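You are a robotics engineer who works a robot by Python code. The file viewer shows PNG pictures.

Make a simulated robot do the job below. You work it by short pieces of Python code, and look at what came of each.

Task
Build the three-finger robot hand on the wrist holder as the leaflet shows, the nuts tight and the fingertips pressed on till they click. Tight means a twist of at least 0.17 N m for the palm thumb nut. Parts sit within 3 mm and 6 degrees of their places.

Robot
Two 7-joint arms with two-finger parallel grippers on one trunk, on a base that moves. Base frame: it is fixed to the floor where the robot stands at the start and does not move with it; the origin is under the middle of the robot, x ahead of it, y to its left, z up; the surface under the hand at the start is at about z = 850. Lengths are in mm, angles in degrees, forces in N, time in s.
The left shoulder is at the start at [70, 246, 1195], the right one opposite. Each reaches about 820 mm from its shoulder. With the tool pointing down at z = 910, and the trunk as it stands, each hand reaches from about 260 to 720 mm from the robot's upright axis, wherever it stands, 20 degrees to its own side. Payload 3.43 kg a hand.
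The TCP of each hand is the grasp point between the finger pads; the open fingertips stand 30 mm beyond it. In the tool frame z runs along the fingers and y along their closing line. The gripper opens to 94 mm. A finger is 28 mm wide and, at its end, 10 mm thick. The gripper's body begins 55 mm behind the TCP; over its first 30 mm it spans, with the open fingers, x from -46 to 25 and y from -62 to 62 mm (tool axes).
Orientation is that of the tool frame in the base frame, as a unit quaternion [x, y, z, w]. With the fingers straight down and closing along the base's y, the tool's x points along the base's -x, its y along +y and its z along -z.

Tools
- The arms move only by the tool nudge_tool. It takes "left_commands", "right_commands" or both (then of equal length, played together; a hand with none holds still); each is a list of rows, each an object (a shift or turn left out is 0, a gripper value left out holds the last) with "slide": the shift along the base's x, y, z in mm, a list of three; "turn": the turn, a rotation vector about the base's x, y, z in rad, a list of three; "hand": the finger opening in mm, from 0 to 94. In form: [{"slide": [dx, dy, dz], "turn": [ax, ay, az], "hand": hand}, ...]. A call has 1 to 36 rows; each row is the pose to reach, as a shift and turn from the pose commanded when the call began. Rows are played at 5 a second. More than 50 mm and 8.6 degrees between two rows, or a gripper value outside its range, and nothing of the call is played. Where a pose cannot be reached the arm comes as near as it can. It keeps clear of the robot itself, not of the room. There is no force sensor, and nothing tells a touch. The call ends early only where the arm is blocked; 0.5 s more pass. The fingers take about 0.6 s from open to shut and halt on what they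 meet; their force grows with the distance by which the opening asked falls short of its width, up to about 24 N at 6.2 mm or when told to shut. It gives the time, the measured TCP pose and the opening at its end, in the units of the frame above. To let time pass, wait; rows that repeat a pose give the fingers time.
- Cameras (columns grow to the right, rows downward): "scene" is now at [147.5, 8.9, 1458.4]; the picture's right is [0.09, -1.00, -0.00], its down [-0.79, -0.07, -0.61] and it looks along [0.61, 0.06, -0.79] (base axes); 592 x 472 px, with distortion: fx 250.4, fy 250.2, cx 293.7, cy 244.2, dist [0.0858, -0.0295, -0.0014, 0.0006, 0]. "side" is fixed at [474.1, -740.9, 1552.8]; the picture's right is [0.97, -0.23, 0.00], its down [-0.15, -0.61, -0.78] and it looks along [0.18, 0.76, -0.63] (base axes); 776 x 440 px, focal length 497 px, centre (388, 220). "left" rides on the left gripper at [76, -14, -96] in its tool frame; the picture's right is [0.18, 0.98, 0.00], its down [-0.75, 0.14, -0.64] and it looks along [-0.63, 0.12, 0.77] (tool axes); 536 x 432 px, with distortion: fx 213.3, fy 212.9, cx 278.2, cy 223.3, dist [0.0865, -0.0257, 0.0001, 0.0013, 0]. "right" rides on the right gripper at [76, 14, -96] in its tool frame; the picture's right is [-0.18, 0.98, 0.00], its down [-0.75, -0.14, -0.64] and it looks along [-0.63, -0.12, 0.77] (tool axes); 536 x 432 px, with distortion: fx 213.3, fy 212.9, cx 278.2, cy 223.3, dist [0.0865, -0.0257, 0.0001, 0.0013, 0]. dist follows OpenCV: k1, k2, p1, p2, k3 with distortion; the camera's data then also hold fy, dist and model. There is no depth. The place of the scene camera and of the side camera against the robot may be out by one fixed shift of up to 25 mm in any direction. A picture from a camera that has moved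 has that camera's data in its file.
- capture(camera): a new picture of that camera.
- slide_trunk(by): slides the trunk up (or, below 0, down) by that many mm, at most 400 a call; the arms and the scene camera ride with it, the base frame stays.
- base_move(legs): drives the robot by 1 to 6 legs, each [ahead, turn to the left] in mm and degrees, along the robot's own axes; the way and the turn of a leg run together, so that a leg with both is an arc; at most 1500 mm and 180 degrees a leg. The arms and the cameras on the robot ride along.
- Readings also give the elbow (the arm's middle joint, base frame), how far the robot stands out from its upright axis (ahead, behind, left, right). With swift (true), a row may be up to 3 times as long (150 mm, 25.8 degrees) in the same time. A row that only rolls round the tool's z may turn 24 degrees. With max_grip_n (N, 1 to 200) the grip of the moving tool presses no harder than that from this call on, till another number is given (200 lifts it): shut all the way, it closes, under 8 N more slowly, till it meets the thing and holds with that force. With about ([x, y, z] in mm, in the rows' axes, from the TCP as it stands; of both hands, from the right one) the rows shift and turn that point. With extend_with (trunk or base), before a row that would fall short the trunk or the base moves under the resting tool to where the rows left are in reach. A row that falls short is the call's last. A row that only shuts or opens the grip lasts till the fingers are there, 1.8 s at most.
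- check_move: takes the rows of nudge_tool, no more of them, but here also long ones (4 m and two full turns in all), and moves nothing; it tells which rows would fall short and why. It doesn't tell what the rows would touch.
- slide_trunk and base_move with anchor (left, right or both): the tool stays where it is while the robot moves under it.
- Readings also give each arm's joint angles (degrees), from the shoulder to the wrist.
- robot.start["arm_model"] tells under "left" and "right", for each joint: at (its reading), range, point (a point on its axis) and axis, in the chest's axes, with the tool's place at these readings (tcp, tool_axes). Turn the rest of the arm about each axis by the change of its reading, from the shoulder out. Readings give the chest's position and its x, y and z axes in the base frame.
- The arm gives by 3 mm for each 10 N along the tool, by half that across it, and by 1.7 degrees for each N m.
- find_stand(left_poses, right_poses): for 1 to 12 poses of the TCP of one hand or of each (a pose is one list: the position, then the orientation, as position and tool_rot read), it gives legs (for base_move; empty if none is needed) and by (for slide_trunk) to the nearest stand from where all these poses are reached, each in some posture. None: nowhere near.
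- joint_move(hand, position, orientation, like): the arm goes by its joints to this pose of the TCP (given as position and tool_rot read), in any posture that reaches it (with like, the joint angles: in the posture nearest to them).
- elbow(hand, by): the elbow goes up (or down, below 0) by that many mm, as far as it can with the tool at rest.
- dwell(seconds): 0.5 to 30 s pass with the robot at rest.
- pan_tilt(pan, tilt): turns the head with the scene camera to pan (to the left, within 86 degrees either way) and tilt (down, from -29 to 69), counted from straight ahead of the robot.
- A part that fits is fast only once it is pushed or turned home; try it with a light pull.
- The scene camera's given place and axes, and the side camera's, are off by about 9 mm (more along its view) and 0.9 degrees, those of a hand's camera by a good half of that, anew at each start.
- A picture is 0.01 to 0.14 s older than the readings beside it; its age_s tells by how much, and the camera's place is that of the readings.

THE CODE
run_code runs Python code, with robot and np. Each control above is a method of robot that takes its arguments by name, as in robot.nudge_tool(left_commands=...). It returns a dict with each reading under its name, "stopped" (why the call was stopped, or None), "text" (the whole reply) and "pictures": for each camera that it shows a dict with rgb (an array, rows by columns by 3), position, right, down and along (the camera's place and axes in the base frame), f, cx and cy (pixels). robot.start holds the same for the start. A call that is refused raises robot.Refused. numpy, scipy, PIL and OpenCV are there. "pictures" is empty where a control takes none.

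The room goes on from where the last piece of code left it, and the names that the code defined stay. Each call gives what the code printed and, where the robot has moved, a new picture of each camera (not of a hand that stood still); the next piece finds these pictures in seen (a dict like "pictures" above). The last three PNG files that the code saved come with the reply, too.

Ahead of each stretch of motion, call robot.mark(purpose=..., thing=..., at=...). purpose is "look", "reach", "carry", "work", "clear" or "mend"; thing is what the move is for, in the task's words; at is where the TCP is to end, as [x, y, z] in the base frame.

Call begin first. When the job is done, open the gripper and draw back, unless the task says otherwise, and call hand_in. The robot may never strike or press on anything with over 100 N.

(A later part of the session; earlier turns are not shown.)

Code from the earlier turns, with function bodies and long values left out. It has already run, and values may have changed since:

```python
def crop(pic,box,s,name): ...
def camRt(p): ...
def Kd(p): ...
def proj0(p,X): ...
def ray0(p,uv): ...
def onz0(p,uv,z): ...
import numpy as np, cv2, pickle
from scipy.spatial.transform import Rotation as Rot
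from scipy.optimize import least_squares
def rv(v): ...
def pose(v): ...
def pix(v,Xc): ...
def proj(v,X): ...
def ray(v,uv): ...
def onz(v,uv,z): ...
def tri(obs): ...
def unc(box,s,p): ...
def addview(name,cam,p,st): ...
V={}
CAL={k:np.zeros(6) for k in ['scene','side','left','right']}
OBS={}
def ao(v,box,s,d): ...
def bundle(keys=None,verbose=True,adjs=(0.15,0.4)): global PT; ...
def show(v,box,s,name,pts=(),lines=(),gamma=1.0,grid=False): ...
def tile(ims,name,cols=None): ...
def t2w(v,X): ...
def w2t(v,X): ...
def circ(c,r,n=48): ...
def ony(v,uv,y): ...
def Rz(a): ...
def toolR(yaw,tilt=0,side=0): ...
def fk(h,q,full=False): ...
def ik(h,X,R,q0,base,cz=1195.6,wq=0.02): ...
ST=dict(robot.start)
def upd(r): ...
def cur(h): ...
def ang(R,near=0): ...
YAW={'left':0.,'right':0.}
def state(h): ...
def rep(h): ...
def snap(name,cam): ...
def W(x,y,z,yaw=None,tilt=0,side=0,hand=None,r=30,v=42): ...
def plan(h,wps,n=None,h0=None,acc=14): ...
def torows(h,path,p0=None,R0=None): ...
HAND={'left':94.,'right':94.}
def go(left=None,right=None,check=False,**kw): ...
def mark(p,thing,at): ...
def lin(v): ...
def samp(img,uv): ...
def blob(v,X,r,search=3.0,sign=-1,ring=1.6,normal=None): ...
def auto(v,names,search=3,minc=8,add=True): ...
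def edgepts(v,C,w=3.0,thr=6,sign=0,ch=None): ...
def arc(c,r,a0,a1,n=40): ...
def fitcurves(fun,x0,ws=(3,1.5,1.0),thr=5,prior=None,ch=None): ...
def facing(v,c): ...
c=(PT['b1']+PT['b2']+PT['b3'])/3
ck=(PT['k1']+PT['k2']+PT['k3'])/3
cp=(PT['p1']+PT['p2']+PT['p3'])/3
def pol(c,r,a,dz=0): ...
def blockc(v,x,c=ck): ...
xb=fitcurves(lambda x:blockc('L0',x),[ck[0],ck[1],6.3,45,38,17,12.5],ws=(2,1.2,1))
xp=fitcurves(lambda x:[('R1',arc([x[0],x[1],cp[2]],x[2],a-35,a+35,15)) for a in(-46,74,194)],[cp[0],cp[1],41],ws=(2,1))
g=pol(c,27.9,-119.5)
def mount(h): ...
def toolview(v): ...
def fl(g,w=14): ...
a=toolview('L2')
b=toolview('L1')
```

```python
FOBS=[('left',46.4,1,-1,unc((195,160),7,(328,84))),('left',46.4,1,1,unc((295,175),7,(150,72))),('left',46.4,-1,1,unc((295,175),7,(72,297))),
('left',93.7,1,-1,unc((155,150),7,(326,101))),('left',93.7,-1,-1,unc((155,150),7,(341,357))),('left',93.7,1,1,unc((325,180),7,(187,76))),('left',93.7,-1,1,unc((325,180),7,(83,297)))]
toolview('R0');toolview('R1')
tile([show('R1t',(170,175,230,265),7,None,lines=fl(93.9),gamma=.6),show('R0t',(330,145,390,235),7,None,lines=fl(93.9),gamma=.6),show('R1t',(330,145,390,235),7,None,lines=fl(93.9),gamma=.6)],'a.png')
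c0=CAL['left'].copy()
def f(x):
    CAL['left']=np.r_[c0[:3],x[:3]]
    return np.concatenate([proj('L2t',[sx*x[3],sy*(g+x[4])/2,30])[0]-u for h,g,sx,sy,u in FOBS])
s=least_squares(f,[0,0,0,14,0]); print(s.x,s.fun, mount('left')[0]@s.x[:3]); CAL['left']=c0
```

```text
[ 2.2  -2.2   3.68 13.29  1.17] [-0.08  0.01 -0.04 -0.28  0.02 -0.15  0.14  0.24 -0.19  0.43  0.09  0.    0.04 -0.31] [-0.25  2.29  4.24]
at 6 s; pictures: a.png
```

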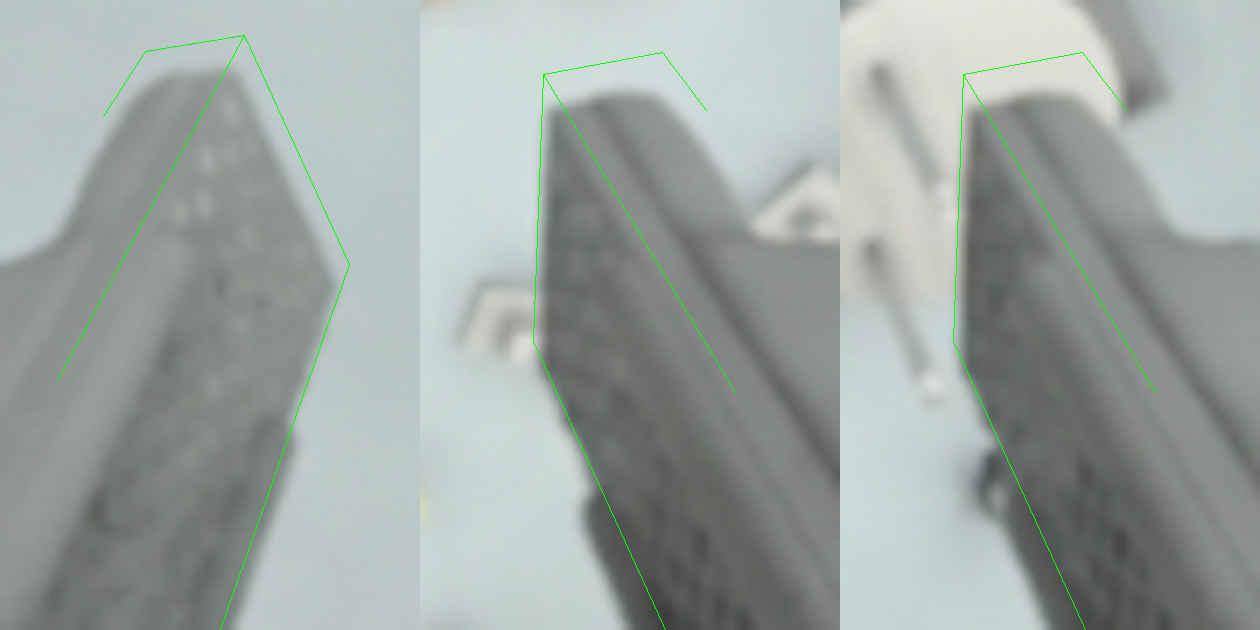

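```python
FOBS+=[('right',93.9,1,-1,unc((170,175),7,(235,72))),('right',93.9,-1,-1,unc((170,175),7,(334,286))),('right',93.9,1,1,unc((330,145),7,(131,108))),('right',93.9,-1,1,unc((330,145),7,(121,364)))]
TV={'left':'L2t','right':'R0t'}
src=open('lib2.py').read()
src=src.replace("X=x[nc+na:].reshape(-1,3)\n","X=x[nc+na+2:].reshape(-1,3); fw=x[nc+na:nc+na+2]; FW[:]=fw\n        r+=[(proj(TV[h],[sx*fw[0],sy*(g+fw[1])/2,30])[0]-u)/0.4 for h,g,sx,sy,u in FOBS]\n")
src=src.replace("np.zeros(na),X0.ravel()]","np.zeros(na),FW,X0.ravel()]").replace("s.x[nc+na:].reshape","s.x[nc+na+2:].reshape").replace("adjs=(0.15,0.4)","adjs=(0.08,0.5)").replace("    PT={n:X for n,X in zip(names,s.x[nc+na+2:].reshape(-1,3))}","    PT.update({n:X for n,X in zip(names,s.x[nc+na+2:].reshape(-1,3))})")
open('lib2.py','w').write(src); FW=np.array([13.3,1.]); exec(src)
s=bundle(); print(FW)
for n in 'b1 b2 b3 k1 p1 h1 nF s1 r1 r2 r3 m1'.split(): print(n,PT[n])
c=(PT['b1']+PT['b2']+PT['b3'])/3; print('ring',c)
v='L2';a=facing(v,c)
print(fitcurves(lambda x:[(v,arc([x[0],x[1],c[2]],x[2],a+70,a+290))],[c[0],c[1],47]),fitcurves(lambda x:[(v,arc([x[1],x[2],c[2]],x[0],a-70,a+70)),(v,arc([x[1],x[2],c[2]],x[0],a+130,a+230))],[16,c[0],c[1]],ws=(1.5,1)))
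print('bottom',fitcurves(lambda x:[(v,arc([c[0],c[1],x[0]],16,a+150,a+210))],[850.5],ws=(1.,1)))
def tcp(v):
    """TCP pose of a hand view, from the camera's reading and its fit to the scene"""
    w=V[v]; M,m=mount(w['cam']); R,t=w['R'],w['t']
    if 'adj' in w: R=rv(w['adj'][:3])@R; t=t+w['adj'][3:]
    Rt=R@M.T; return t-Rt@m,Rt
print(tcp('L2')[0],ang(tcp('L2')[1]))
```

```text
scene [0.24 0.31 1.01] [ 5.86  5.39 18.62] sd [0.17 0.13 0.11] [1.37 1.83 1.22]
side [ 0.6  -0.31  0.29] [-2.77 11.15  9.41] sd [0.15 0.13 0.15] [2.38 2.57 2.  ]
left [ 0.44 -0.28 -0.31] [ 2.48 -2.01  3.05] sd [0.15 0.12 0.09] [0.34 0.4  1.11]
right [-0.43  0.22 -0.22] [ 0.84 -0.05 -1.71] sd [0.15 0.11 0.09] [0.35 0.45 1.01]
rms 0.16259140443746925 big {}
[13.37  1.48]
b1 [610.94 347.85 862.14]
b2 [657.81 321.48 862.21]
b3 [657.34 375.36 862.17]
k1 [478.66 185.9  877.7 ]
p1 [610.02   9.76 856.52]
h1 [ 593.24 -168.6   859.45]
nF [458.35 102.93 861.43]
s1 [692.29 -80.39 868.66]
r1 [ 667.55 -179.68  995.55]
r2 [ 628.14 -216.19  996.22]
r3 [ 679.34 -232.    996.31]
m1 [875.96 440.26 896.43]
ring [642.03 348.23 862.17]
(array([642.13, 348.28,  47.93]), 0.11375489667283895, 40) (array([ 15.77, 642.12, 348.24]), 0.11964585940156552, 80)
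bottom (array([848.55]), 0.007862396141151268, 40)
[ 627.99  324.04 1001.49] [-29.44  -0.11   0.02]
at 6 s; pictures: none, as the robot has not moved
```

```python
lib7=r'''
BEST={};CMD={};LAST={};CNT={'left':2,'right':1,'scene':1,'side':1}
def shot(cam):
    CNT[cam]+=1; n={'left':'L','right':'R','scene':'S','side':'D'}[cam]+str(CNT[cam]); snap(n,cam); LAST[cam]=n
    if cam in('left','right'): BEST[cam]=tcp(n); toolview(n)
    return n
def cur(h): return BEST[h]
_go=go
def mv(left=None,right=None,fix=True,**kw):
    H=[h for h,w in(('left',left),('right',right)) if w]
    if not fix:
        for h in H: BEST[h]=CMD[h]
    global rep
    rp=rep; rep=lambda h:None
    try: r=_go(left=left,right=right,**kw)
    finally: rep=rp
    if kw.get('check'): return r
    for h,w in(('left',left),('right',right)):
        if not w: continue
        e=w[-1]; CMD[h]=(np.array(e['p'],float),toolR(YAW[h],*e['a'][1:])); n=shot(h)
        p,R=BEST[h]; d=np.degrees(Rot.from_matrix(R@CMD[h][1].T).as_rotvec())
        print(n,state(h),'err',p-CMD[h][0],d,'raw',np.array(ST[h+'_position'])-CMD[h][0],'gap',ST[h+'_finger_gap'],'q',np.round(ST[h+'_joint angles']).astype(int),'cz',ST['chest position'][2],'t',ST['time_s'])
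    return r
def grip(h,w,**kw):
    r=upd(robot.nudge_tool(**{h+'_commands':[dict(hand=w)]},**kw)); HAND[h]=w; n=shot(h)
    p,R=BEST[h]; print(n,'gap',ST[h+'_finger_gap'],'err',p-CMD[h][0],np.degrees(Rot.from_matrix(R@CMD[h][1].T).as_rotvec()),'t',ST['time_s']); return r
def save():
    pickle.dump(dict(V=V,OBS=OBS,PT=PT,CAL=CAL,FOBS=FOBS),open('state.pkl','wb'))
'''
open('lib7.py','w').write(lib7); exec(lib7)
BEST['left']=tcp('L2'); BEST['right']=tcp('R1')
g=pol(c,28,-119.5); print(g)
mv(left=[W(g[0],g[1],900,-29.5,hand=45.5)])
v=LAST['left']; auto(v,['b1','b2','b3'],4,add=False)
show(v,(180,100,400,290),5,'a.png',lines=[circ(c,48),circ(c,16)]);
```

```text
[628.24 323.86 862.17]
L3 [628.38 322.68 899.81 -29.87   0.16  -0.03] err [ 0.14 -1.18 -0.19] [-0.1  -0.12 -0.37] raw [ 0.46 -1.16  1.  ] gap 46.4 q [ 151  122   26  119  -76 -120   39] cz 1195.3 t 7.3
L3 {'b1': ([1.0, -0.6], 31), 'b2': ([0.8, 0.4], 40), 'b3': ([1.5, -0.1], 52)}
at 7 s; pictures: scene, left, side, a.png
```

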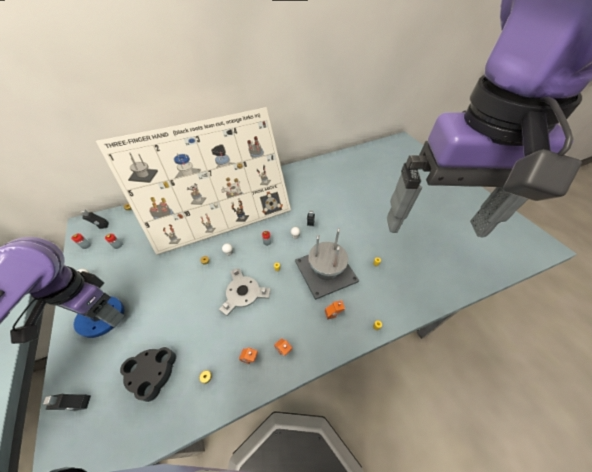

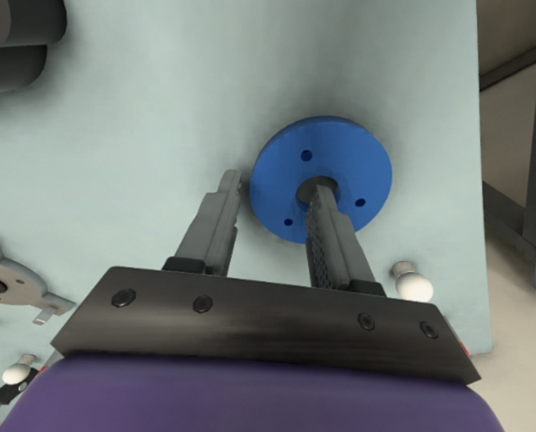

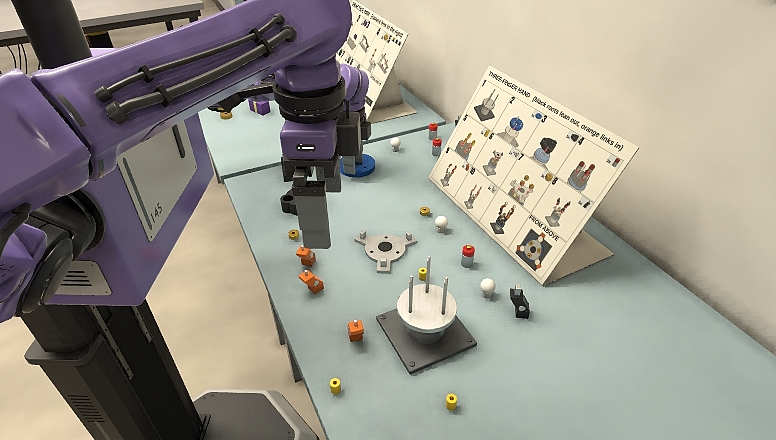

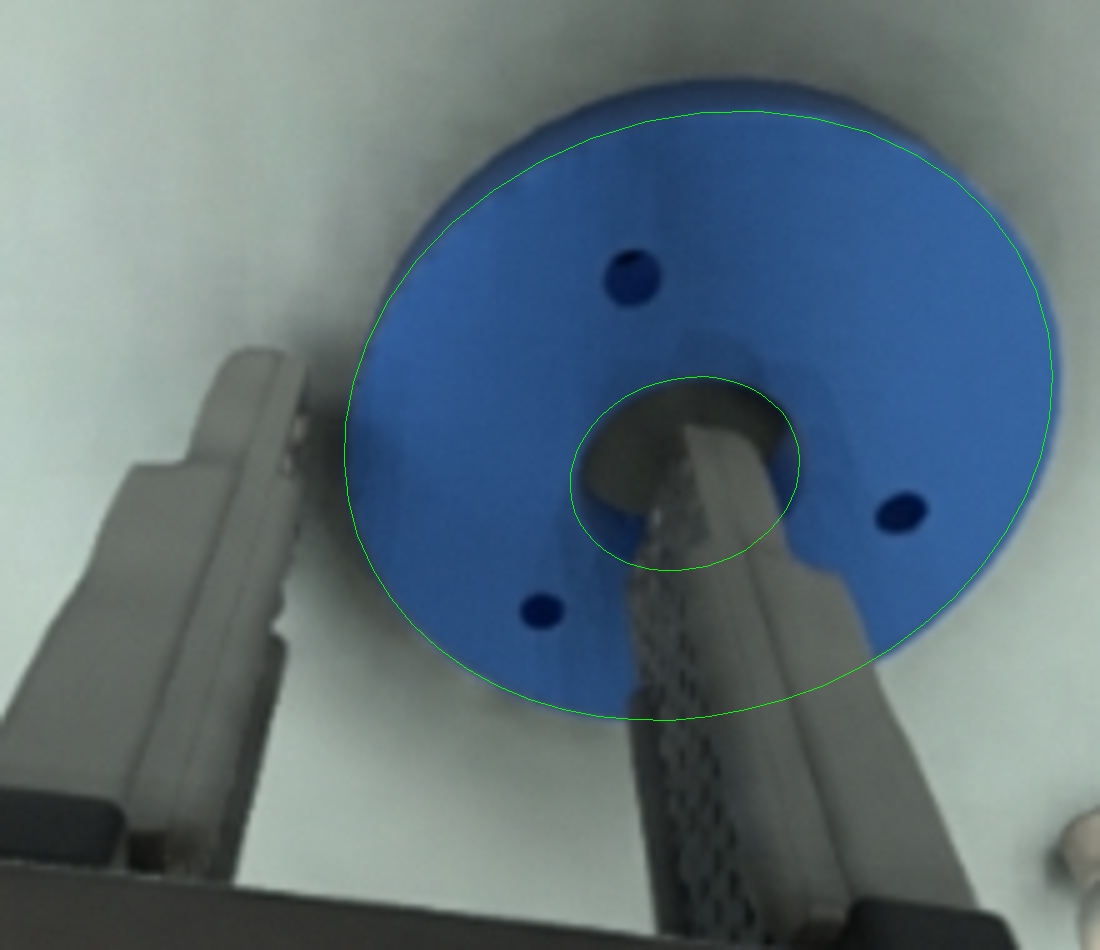

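```python
auto(v,['b1','b2','b3'],4); s=bundle(); 
for u in ['L0','L1','L2','L3']: print(u,np.degrees(V[u]['adj'][:3]),V[u]['adj'][3:])
c=(PT['b1']+PT['b2']+PT['b3'])/3; BEST['left']=tcp(v); p,R=BEST['left']; print('ring',c,'in tool',(c-p)@R,[np.linalg.norm(PT[k]-c).round(2) for k in('b1','b2','b3')])
a=facing(v,c); print('bottom',fitcurves(lambda x:[(v,arc([c[0],c[1],x[0]],48,a-25,a+25))],[850.5],ws=(2,1),ch=[1,1,0]))
print('hole r',[fitcurves(lambda x:[(v,circ([x[0],x[1],PT[k][2]],x[2]))],[PT[k][0],PT[k][1],3],ws=(1.5,1),thr=3)[0] for k in('b1','b2','b3')])
g=pol(c,28.2,-119.5); print(g)
if np.linalg.norm(g[:2]-p[:2])<3:
    mv(left=[W(g[0],g[1],896,-29.5,r=2,v=6),W(g[0],g[1],883,-29.5,v=6)])
    v=LAST['left']; auto(v,['b1','b2','b3'],4,add=False)
    show(v,(200,110,420,300),4,'a.png',lines=[circ(c,48),circ(c,16)]);
```

```text
L3 {'b1': ([1.0, -0.6], 31), 'b2': ([0.8, 0.4], 40), 'b3': ([1.5, -0.1], 52)}
scene [0.23 0.26 1.04] [ 6.11  5.44 18.61] sd [0.17 0.12 0.1 ] [1.35 1.83 1.22]
side [ 0.66 -0.34  0.3 ] [-2.22 12.16  9.52] sd [0.13 0.12 0.15] [2.35 2.42 1.95]
left [ 0.46 -0.23 -0.29] [ 2.34 -1.97  3.12] sd [0.13 0.11 0.08] [0.32 0.35 1.1 ]
right [-0.41  0.26 -0.2 ] [ 0.72  0.   -1.61] sd [0.15 0.11 0.08] [0.33 0.43 1.01]
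rms 0.1621096480211073 big {}
L0 [-0.   -0.04 -0.03] [ 0.16 -0.05  0.21]
L1 [0.02 0.03 0.  ] [-0.17  0.05  0.02]
L2 [ 0.02  0.02 -0.  ] [-0.35  0.29  0.03]
L3 [-0.01  0.01 -0.02] [ 0.1  -0.31 -0.24]
ring [641.85 348.57 862.6 ] in tool [ 1.57 29.46 36.93] [np.float64(31.15), np.float64(31.12), np.float64(31.23)]
bottom (array([849.42]), 0.11549960203100862, 40)
hole r [array([611.08, 348.23,   3.53]), array([657.82, 321.85,   3.45]), array([657.29, 375.68,   3.44])]
[627.96 324.03 862.6 ]
L4 [629.04 323.42 883.63 -29.41   0.09   0.03] err [ 1.08 -0.6   0.63] [-0.02 -0.1   0.09] raw [ 0.24 -1.13 -0.7 ] gap 46.4 q [ 151  123   24  118  -80 -118   37] cz 1195.3 t 8.4
L4 {'b1': ([-0.1, 2.8], 26), 'b2': ([0.0, 1.5], 48), 'b3': ([-0.0, 1.8], 54)}
at 8 s; pictures: scene, left, side, a.png
```

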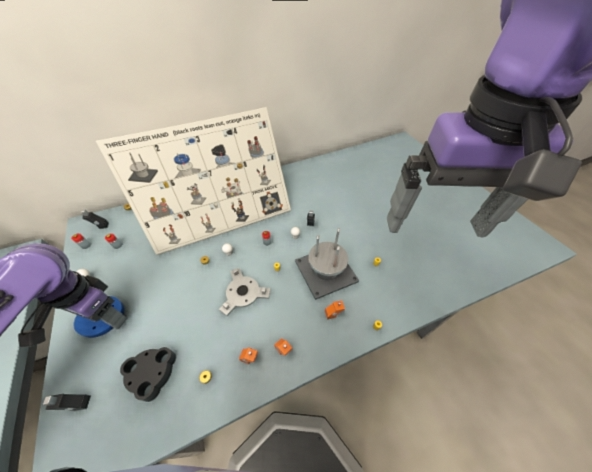

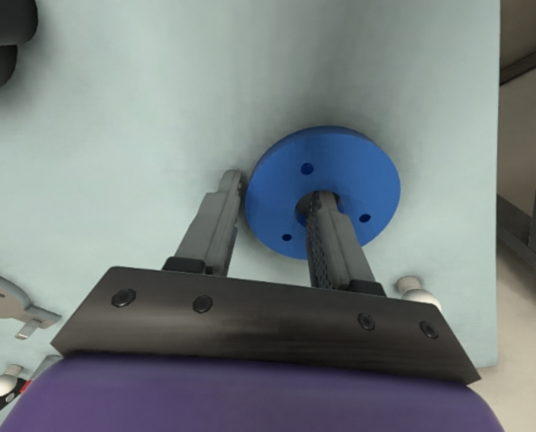

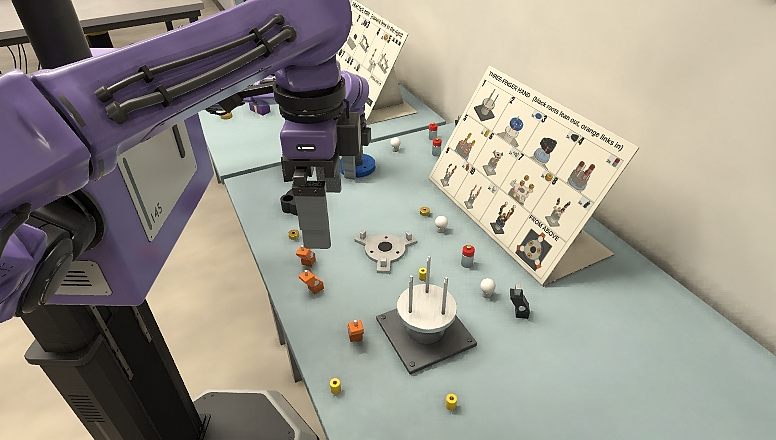

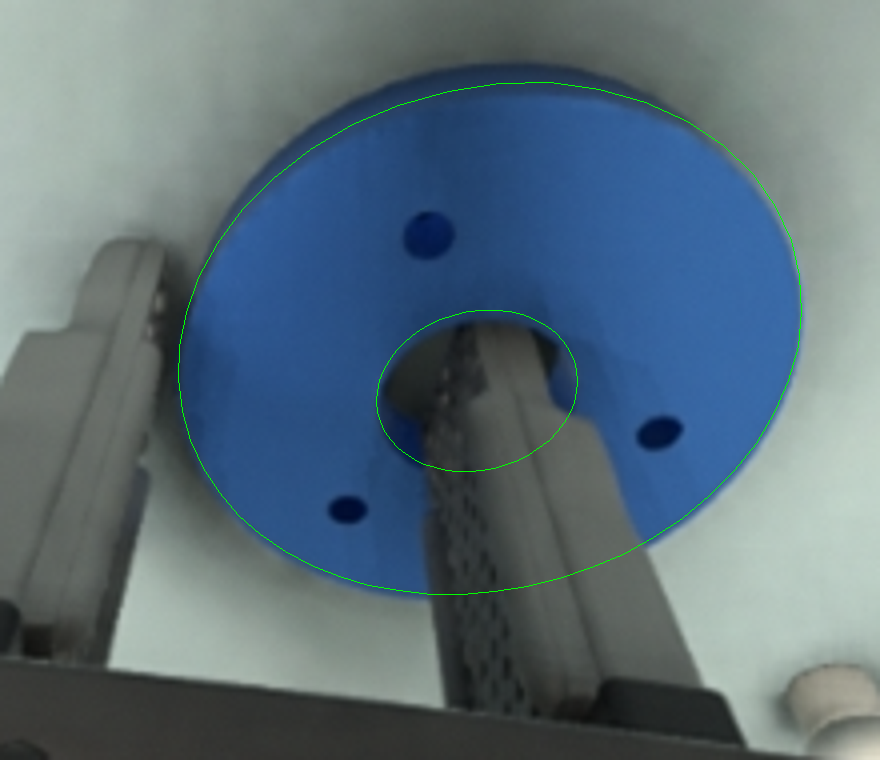

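```python
lib8=r'''
PV={'left':np.array([.3,.08]),'right':np.array([.5,.1])}; RAW={}
def setview(n,p,R):
    M,m=mount(V[n]['cam']); V[n]['R']=R@M; V[n]['t']=p+R@m; V[n].pop('adj',None)
def look(h,contact=False,tag=''):
    """picture + filtered pose. CMD[h]: where the hand would be in free air"""
    CNT[h]+=1; n=h[0].upper()+str(CNT[h]); snap(n,h); LAST[h]=n; toolview(n)
    p,R=CMD[h]; pc,Rc=tcp(n); pr,Rr_=V[n]['tp'],V[n]['tR']
    e=(pc+pr)/2-p; w=(Rot.from_matrix(Rc@R.T).as_rotvec()+Rot.from_matrix(Rr_@R.T).as_rotvec())/2
    RAW[n]=(e,np.degrees(w))
    if contact: setview(n,p+e,rv(w)@R)
    else:
        k=PV[h]**2/(PV[h]**2+np.array([.5,.1])**2); PV[h]=PV[h]*np.sqrt(1-k)
        CMD[h]=(p+k[0]*e,rv(k[1]*w)@R); setview(n,*CMD[h])
    V[n]['cmd']=CMD[h]
    print(n,tag,state(h),'dev',e,np.degrees(w),'gap',ST[h+'_finger_gap'],'q',np.round(ST[h+'_joint angles']).astype(int),'cz',ST['chest position'][2],'t',ST['time_s'])
    return n
def cur(h): return CMD[h]
def rep(h): pass
def mv(left=None,right=None,contact=False,**kw):
    old={h:state(h) for h in('left','right')}
    r=go(left=left,right=right,**kw)
    if kw.get('check'): return r
    for h,w in(('left',left),('right',right)):
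        if not w: continue
        e=w[-1]; CMD[h]=(np.array(e['p'],float),toolR(YAW[h],*e['a'][1:]))
        pts=np.array([old[h][:3]]+[x['p'] for x in w]); d=np.linalg.norm(pts[-1]-pts[0]); a=abs(YAW[h]-old[h][3])
        PV[h]=np.hypot(PV[h],[.04+.003*d+.004*a,.01+.0006*d+.001*a])
        look(h,contact or bool(r.get('stopped')))
    return r
def grip(h,w,contact=True,**kw):
    r=upd(robot.nudge_tool(**{h+'_commands':[dict(hand=w)]},**kw)); HAND[h]=w; look(h,contact); return r
def adopt(h):
    CMD[h]=tcp(LAST[h]); PV[h]=np.array([.2,.05]); print('adopted',state(h))
def holes3(v,x0,rh=3.45,R=31.0,use=(0,1,2),free_tilt=False,extra=None,thr=2.5,ws=(2.5,1.2,1)):
    """pose [x,y,z,angle,(tilts)] of a three-hole plate in the frame of view v"""
    def fun(x):
        T=rv([np.radians(x[4]),np.radians(x[5]),0]) if len(x)>4 else np.eye(3); c=np.array(x[:3]); o=[]
        for i in use: o.append((v,circ(pol([0,0,0],R,x[3]+120*i),rh,24)@T.T+c))
        for (r,a0,a1) in (extra or []): o.append((v,arc([0,0,0],r,a0,a1,30)@T.T+c))
        return o
    return fitcurves(fun,x0,ws=ws,thr=thr),fun
'''
open('lib8.py','w').write(lib8); exec(lib8)
CMD['right']=BEST['right']
setview('L4',*CMD['left']); auto('L4',['b1','b2','b3'],3)
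grip('left',0)
v=LAST['left']+'t'
(x,res,n),fun=holes3(v,[0,28,20.5,30],extra=[(48,130,230)]); print(x,res,n)
(x2,res,n),fun=holes3(v,np.r_[x,0,0],extra=[(48,130,230),(16,-50,30)],ws=(1,1)); print(x2,res,n)
show(v,(200,110,420,300),4,'a.png',lines=[C for _,C in fun(x2)]);
```

```text
L4 {'b1': ([0.5, 0.3], 26), 'b2': ([0.3, -0.4], 48), 'b3': ([0.4, -0.2], 54)}
L5  [627.96 324.03 883.   -29.5   -0.     0.  ] dev [ 0.56 -0.84 -0.02] [-0.02 -0.11  0.11] gap 39.1 q [ 151  123   24  118  -80 -118   37] cz 1195.3 t 9.1
[-0.36 27.98 20.06 31.22] 0.14742253428408233 34
[-0.52 28.03 19.82 31.08  0.05  0.54] 0.1562289278598088 64
at 9 s; pictures: scene, left, side, a.png
```

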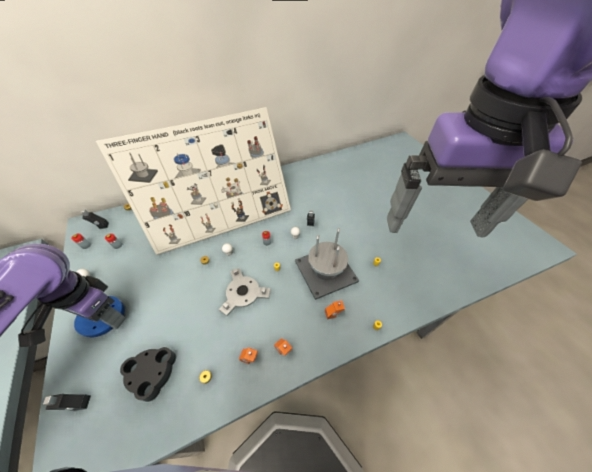

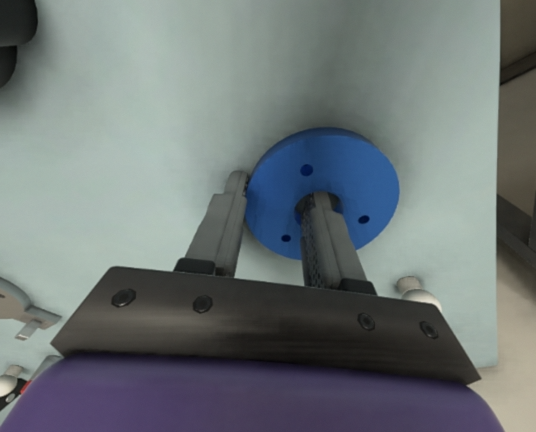

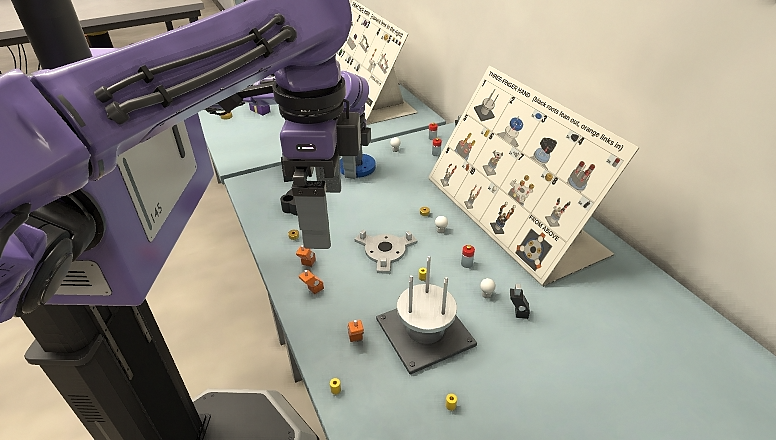

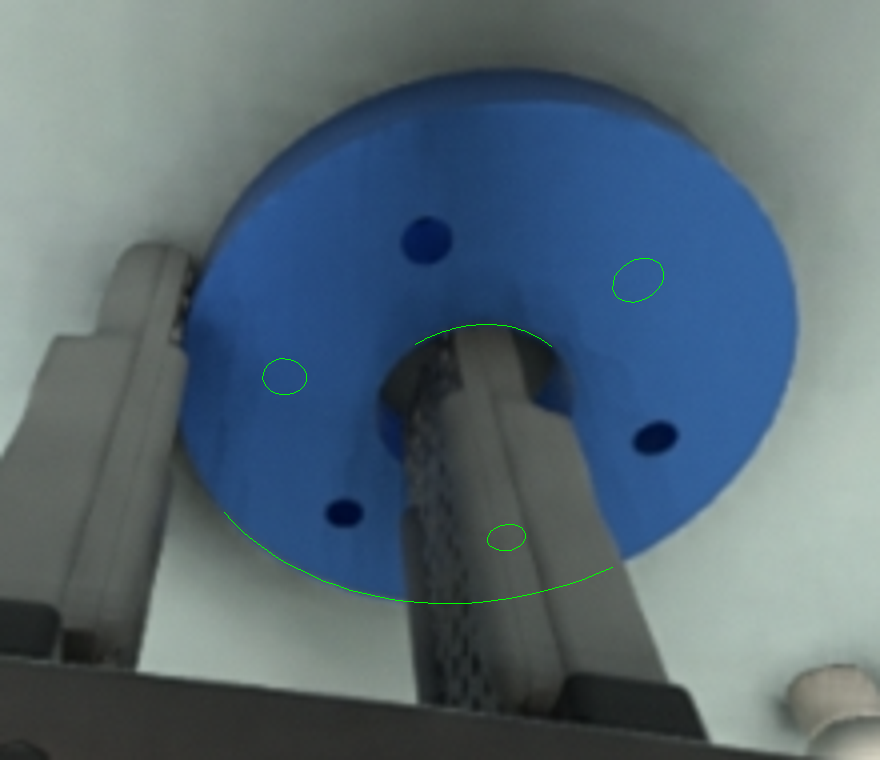

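```python
(x,res,n),fun=holes3(v,[-.3,28,20.,-30],extra=[(48,130,230)]); print(x,res,n)
(x2,res,n),fun=holes3(v,np.r_[x,0,0],extra=[(48,130,230),(16,-50,30),(48,40,100)],ws=(1,1)); print(x2,res,n)
HC=(PT['r1']+PT['r2']+PT['r3'])/3; print(HC,[np.degrees(np.arctan2(*(PT[k]-HC)[1::-1])).round(1) for k in('r1','r2','r3')])
print([onz('D0',OBS[('D0','rb%d'%i)],z).round(1) for i in(1,2,3) for z in (912,916)])
g=pol(HC,28,-107.2)
mv(left=[W(628,324,990,-29.5,r=70),W(640,60,1090,-22,r=100),W(g[0],g[1],1075,-17.2)],check=True)
mv(left=[W(628,324,990,-29.5,r=70),W(640,60,1090,-22,r=100),W(g[0],g[1],1075,-17.2),W(g[0],g[1],945,-17.2)],right=[W(420,-350,1200,-15)],check=True);
```

```text
[ -0.58  28.18  20.13 -29.64] 0.11845865032999764 92
[ -0.68  28.18  20.14 -29.64   0.12   0.2 ] 0.12136101531654016 152
[ 658.46 -209.09  995.65] [np.float64(72.7), np.float64(-167.1), np.float64(-47.2)]
[array([ 669.2, -177.3,  912. ]), array([ 667.9, -180.9,  916. ]), array([ 629.6, -212.8,  912. ]), array([ 628.6, -216.1,  916. ]), array([ 681.1, -229.8,  912. ]), array([ 679.7, -233.1,  916. ])]
19 rows; every row is in reach
22 rows; every row is in reach
at 9 s; pictures: scene, side
```

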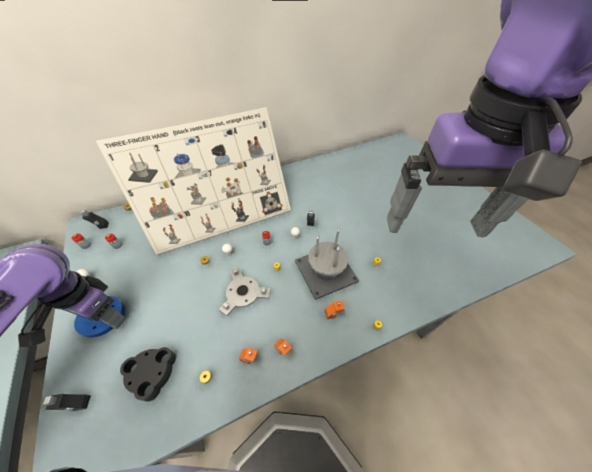

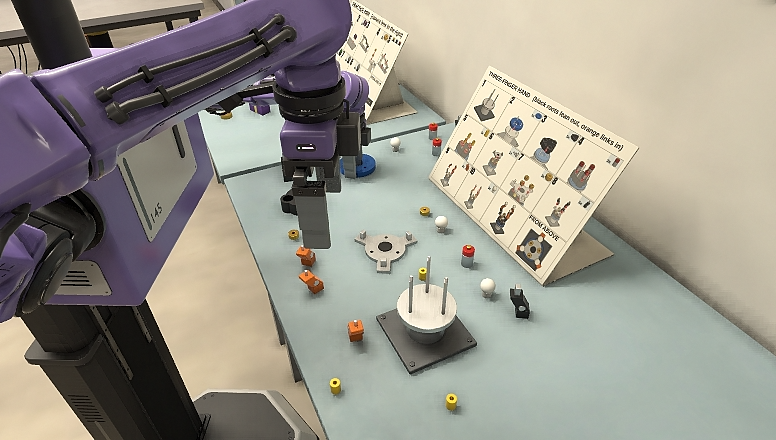

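```python
RINGT=x.copy()
def rods(z0=916,z1=996): return [np.array([[PT[k][0],PT[k][1],z0],[PT[k][0],PT[k][1],z1]]) for k in('r1','r2','r3')]
def sim(v,p,R,lines,s=1.2,box=(0,0,536,330)):
    return show(v+'t',box,s,None,lines=[(np.array(C)-p)@R for C in lines])
tile([sim('L5',np.array(p),toolR(-17.2),rods()+[circ([*HC[:2],916],48)]) for p in([675,-130,1065],[665,-170,1090],[650,-236,1110],[650,-236,1045])],'a.png',2)
```

```text
at 9 s; pictures: a.png
```

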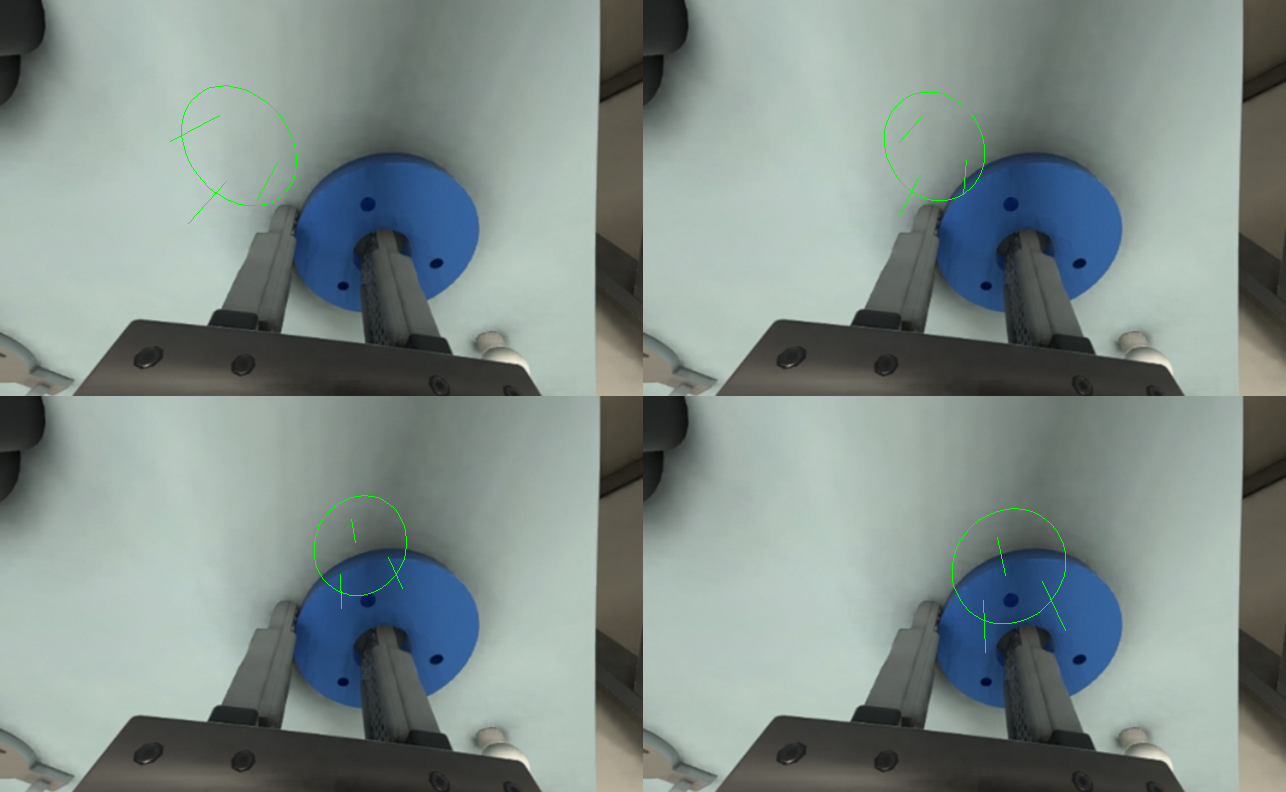

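```python
mark('carry','blue ring',[650,-236,948])
mv(left=[W(628,324,985,-29.5,r=70),W(672,60,1065,-21,r=100),W(678,-128,1055,-17.2)],right=[W(440,-345,1210,-15)])
v=LAST['left']
(x,res,n),fun=holes3(v+'t',RINGT,extra=[(48,130,230)]); print(x,res,n)
show(v,(100,20,280,210),6,'a.png',lines=rods()+[circ([*HC[:2],916],48)]);
```

```text
L6  [ 677.3  -129.11 1054.47  -16.94    0.     -0.24] dev [-0.77 -1.22 -0.58] [-0.25  0.08  0.28] gap 39.2 q [124  12  55  85 -28 -83  78] cz 1195.2 t 12.9
R2  [ 440.86 -345.97 1210.19  -15.15    0.02    0.03] dev [ 1.47 -1.66  0.33] [ 0.04 -0.04 -0.25] gap 93.9 q [ 154   64   59  124   83  125 -168] cz 1195.2 t 12.9
[ -0.75  28.39  20.38 -29.68] 0.12557654491232262 91
at 13 s; pictures: scene, right, left, side, a.png
```

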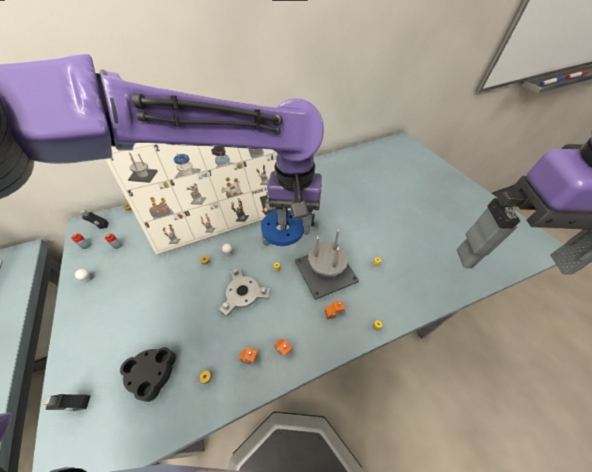

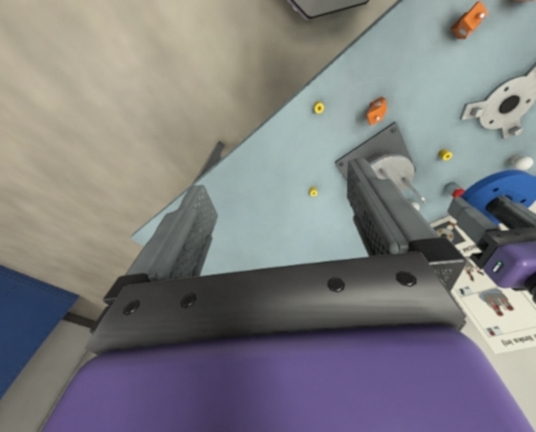

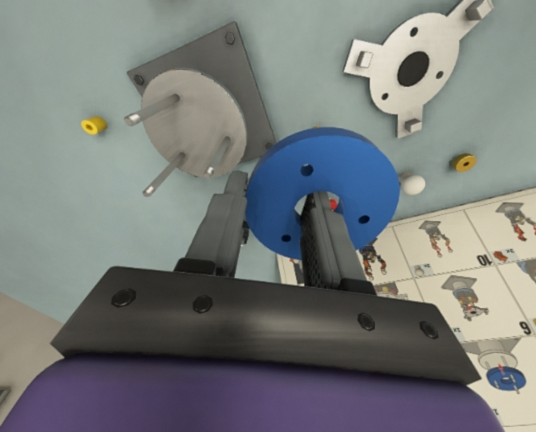

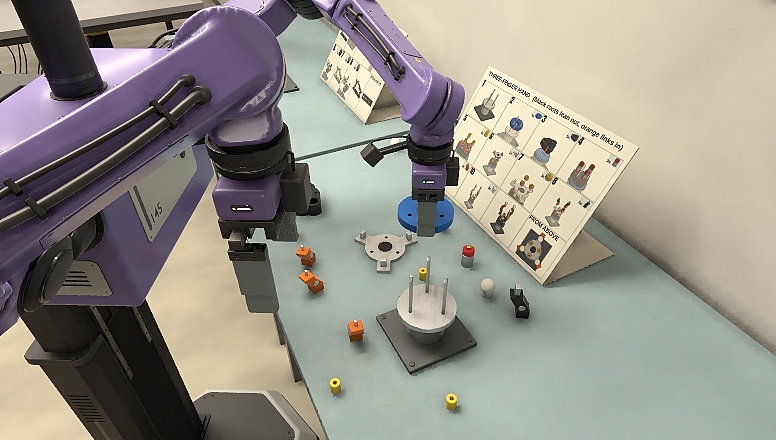

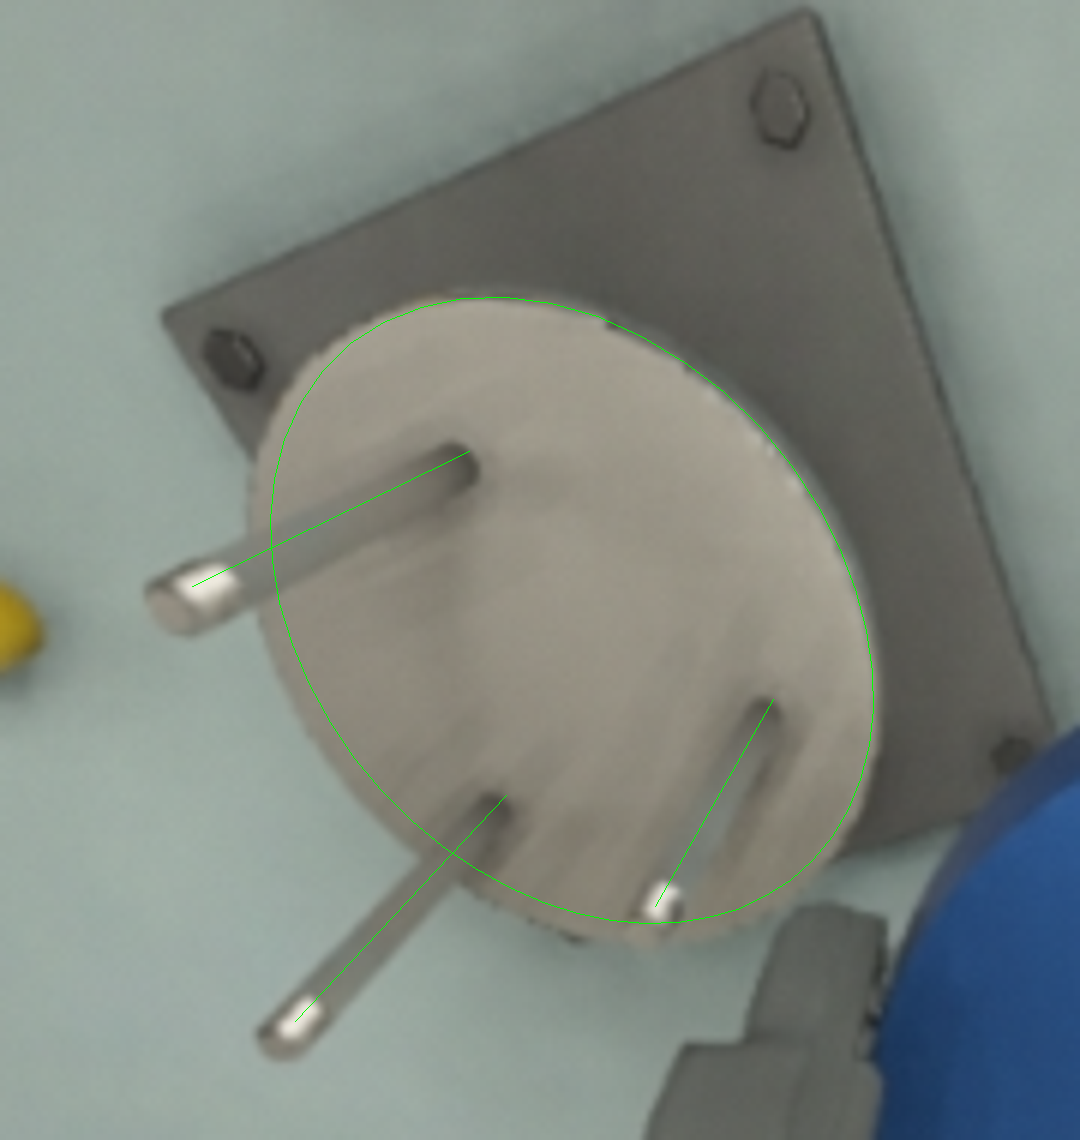

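```python
auto('L6','p1 p2 p3 nM s2'.split(),3); auto('R2','p1 p2 p3 s1 s2 s3'.split(),3)
ao('L6',(100,20),6,dict(h1=(780,109),h3=(234,360),h2=(1012,757),t2=(171,607),t3=(279,1043),rb2=(458,465),rb3=(495,808),rb1=(765,712)))
s=bundle()
for u in ['L2','L3','L4','L6','R2']: print(u,np.degrees(V[u]['adj'][:3]),V[u]['adj'][3:])
print([PT[k] for k in('rb1','rb2','rb3')])
def sil(v,c,r,z0,z1,n=20):
    """the two outline edges of an upright cylinder"""
    t=pose(V[v])[1]; d=t[:2]-np.array(c[:2]); D=np.linalg.norm(d); a=np.arctan2(d[1],d[0]); b=np.arccos(min(r/D,.99)); z=np.linspace(z0,z1,n)
    return [(v,np.c_[np.full(n,c[0]+r*np.cos(a+s*b)),np.full(n,c[1]+r*np.sin(a+s*b)),z]) for s in(1,-1)]
def holder(v,x,disc=True,z0=935,z1=990,rods=(0,1,2)):
    c=[x[0],x[1],x[2]]; a=facing(v,c); o=[(v,arc(c,x[4],a+80,a+280,50))] if disc else []
    for i in rods: o+=sil(v,pol(c,31,x[3]+120*i),x[5],z0,z1)
    return o
for vs in (['L6'],['L1'],['D1'],['L6','L1','D1','L0']):
    print(vs,fitcurves(lambda x:sum([holder(u,x) for u in vs],[]),[658.5,-209,919,72.8,49,3],ws=(2,1.2,1),thr=3,prior=np.array([0,0,.05,0,.05,0])))
xh=fitcurves(lambda x:holder('L6',x),[658.5,-209,919,72.8,49,3],ws=(2,1.2,1),thr=3)[0]
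for i,k in((1,'t2'),(2,'t3')):
    q=pol(xh[:3],31,xh[3]+120*i); s=least_squares(lambda z:proj('L6',[q[0],q[1],z[0]])[0]-OBS[('L6',k)],[1000.]); print(k,s.x,s.fun)
tile([show('L6',(110,50,270,210),5,None,lines=[C for _,C in holder('L6',xh)]),show('D1',(385,245,470,345),8,None,lines=[C for _,C in holder('D1',xh)])],'a.png')
```

```text
L6 {'p1': ([-0.5, 1.1], 128), 'p2': ([-0.2, 0.9], 118), 'p3': ([-0.4, 0.9], 101), 'nM': ([-0.6, 0.6], 64), 's2': ([0.1, 0.7], 55)}
R2 {'p1': ([0.3, -0.4], 70), 'p2': ([0.4, -0.4], 62), 'p3': ([0.5, -0.5], 57), 's1': ([0.3, -0.2], 42), 's2': ([0.4, 0.1], 24), 's3': ([-0.0, 0.1], 57)}
scene [0.26 0.26 1.  ] [ 6.22  5.35 18.64] sd [0.16 0.12 0.09] [1.31 1.8  1.19]
side [ 0.61 -0.39  0.28] [-0.79 11.2   8.38] sd [0.12 0.11 0.14] [2.11 2.22 1.7 ]
left [ 0.38 -0.2  -0.31] [ 2.28 -2.15  3.04] sd [0.12 0.09 0.07] [0.27 0.33 1.07]
right [-0.47  0.24 -0.19] [ 0.78 -0.16 -1.67] sd [0.13 0.09 0.07] [0.29 0.39 1.  ]
rms 0.16101803169895793 big {('R0', 'r2'): array([0.3, 0.8])}
L2 [0.03 0.02 0.01] [-0.29  0.35 -0.01]
L3 [-0.01  0.01 -0.01] [ 0.23 -0.23 -0.3 ]
L4 [-0.01 -0.01 -0.  ] [-0.06 -0.12  0.12]
L6 [ 0.01  0.01 -0.  ] [-0.3   0.12 -0.19]
R2 [ 0.   -0.01 -0.07] [ 0.02 -0.07  0.  ]
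[array([ 669.06, -181.23,  916.25]), array([ 629.36, -217.58,  917.46]), array([ 680.83, -233.95,  916.97])]
['L6'] (array([ 659.62, -210.42,  918.58,   72.52,   49.46,    2.97]), 0.12461425070904536, 161)
['L1'] (array([ 659.48, -210.81,  916.7 ,   72.52,   49.93,    2.93]), 0.12500700545050134, 128)
['D1'] (array([ 659.98, -208.45,  916.1 ,   72.77,   49.09,    2.93]), 0.12265565579749338, 169)
['L6', 'L1', 'D1', 'L0'] (array([ 659.54, -210.28,  917.93,   72.49,   49.74,    2.94]), 0.12890802377978403, 533)
t2 [998.86] [0.21 0.42]
t3 [998.62] [-0.05 -0.05]
at 13 s; pictures: a.png
```

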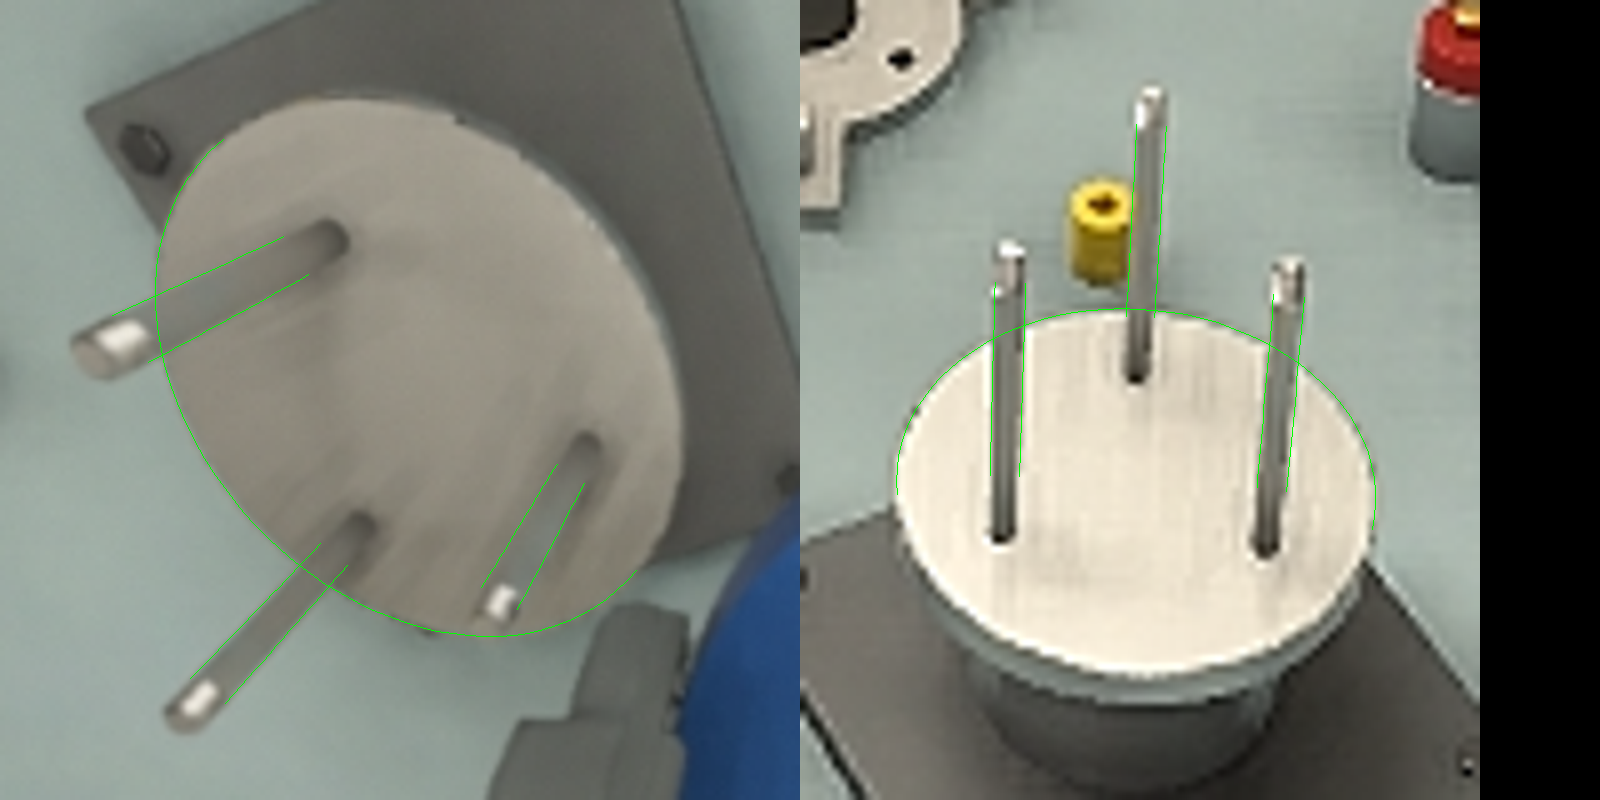

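```python
for k in [k for k in OBS if k[1] in('r1','r2','r3','rb1','rb2','rb3')]: del OBS[k]
s=bundle(verbose=False); adopt('left')
xh=fitcurves(lambda x:sum([holder(u,x) for u in ['L6','L6','L1']],[]),[659.5,-210.4,917.5,72.5,49.7,3],ws=(1.5,1),thr=3)[0]; print(xh)
(x,res,n),fun=holes3('L6t',RINGT,extra=[(48,130,230)]); RINGT=x; print(x)
HC=xh[:3].copy(); HA=xh[3]
psi=HA+120-180+x[3]; g=HC-toolR(psi)@[x[0],x[1],0]; print(psi,g)
mv(left=[W(g[0],g[1],1052,psi,r=25),W(g[0],g[1],1038,psi,v=15)])
v=LAST['left']
def rodl(): return [np.array([pol([*HC[:2],z],31,HA+120*i) for z in(HC[2],998.7)]) for i in range(3)]
show(v,(215,70,420,270),5,'a.png',lines=rodl()+[circ(HC,49.7)]);
```

```text
adopted [ 677.1  -128.93 1054.37  -16.95   -0.02   -0.24]
[ 659.59 -210.23  918.9    72.52   49.48    2.95]
[ -0.69  28.36  20.32 -29.72]
-17.198129997173094 [ 650.55 -237.12  918.9 ]
L7  [ 651.55 -236.6  1038.28  -17.09   -0.07    0.07] dev [2.36 1.22 0.65] [0.19 0.1  0.23] gap 39.2 q [117  -8  56  64 -23 -87  81] cz 1195.3 t 14.5
at 14 s; pictures: scene, left, side, a.png
```

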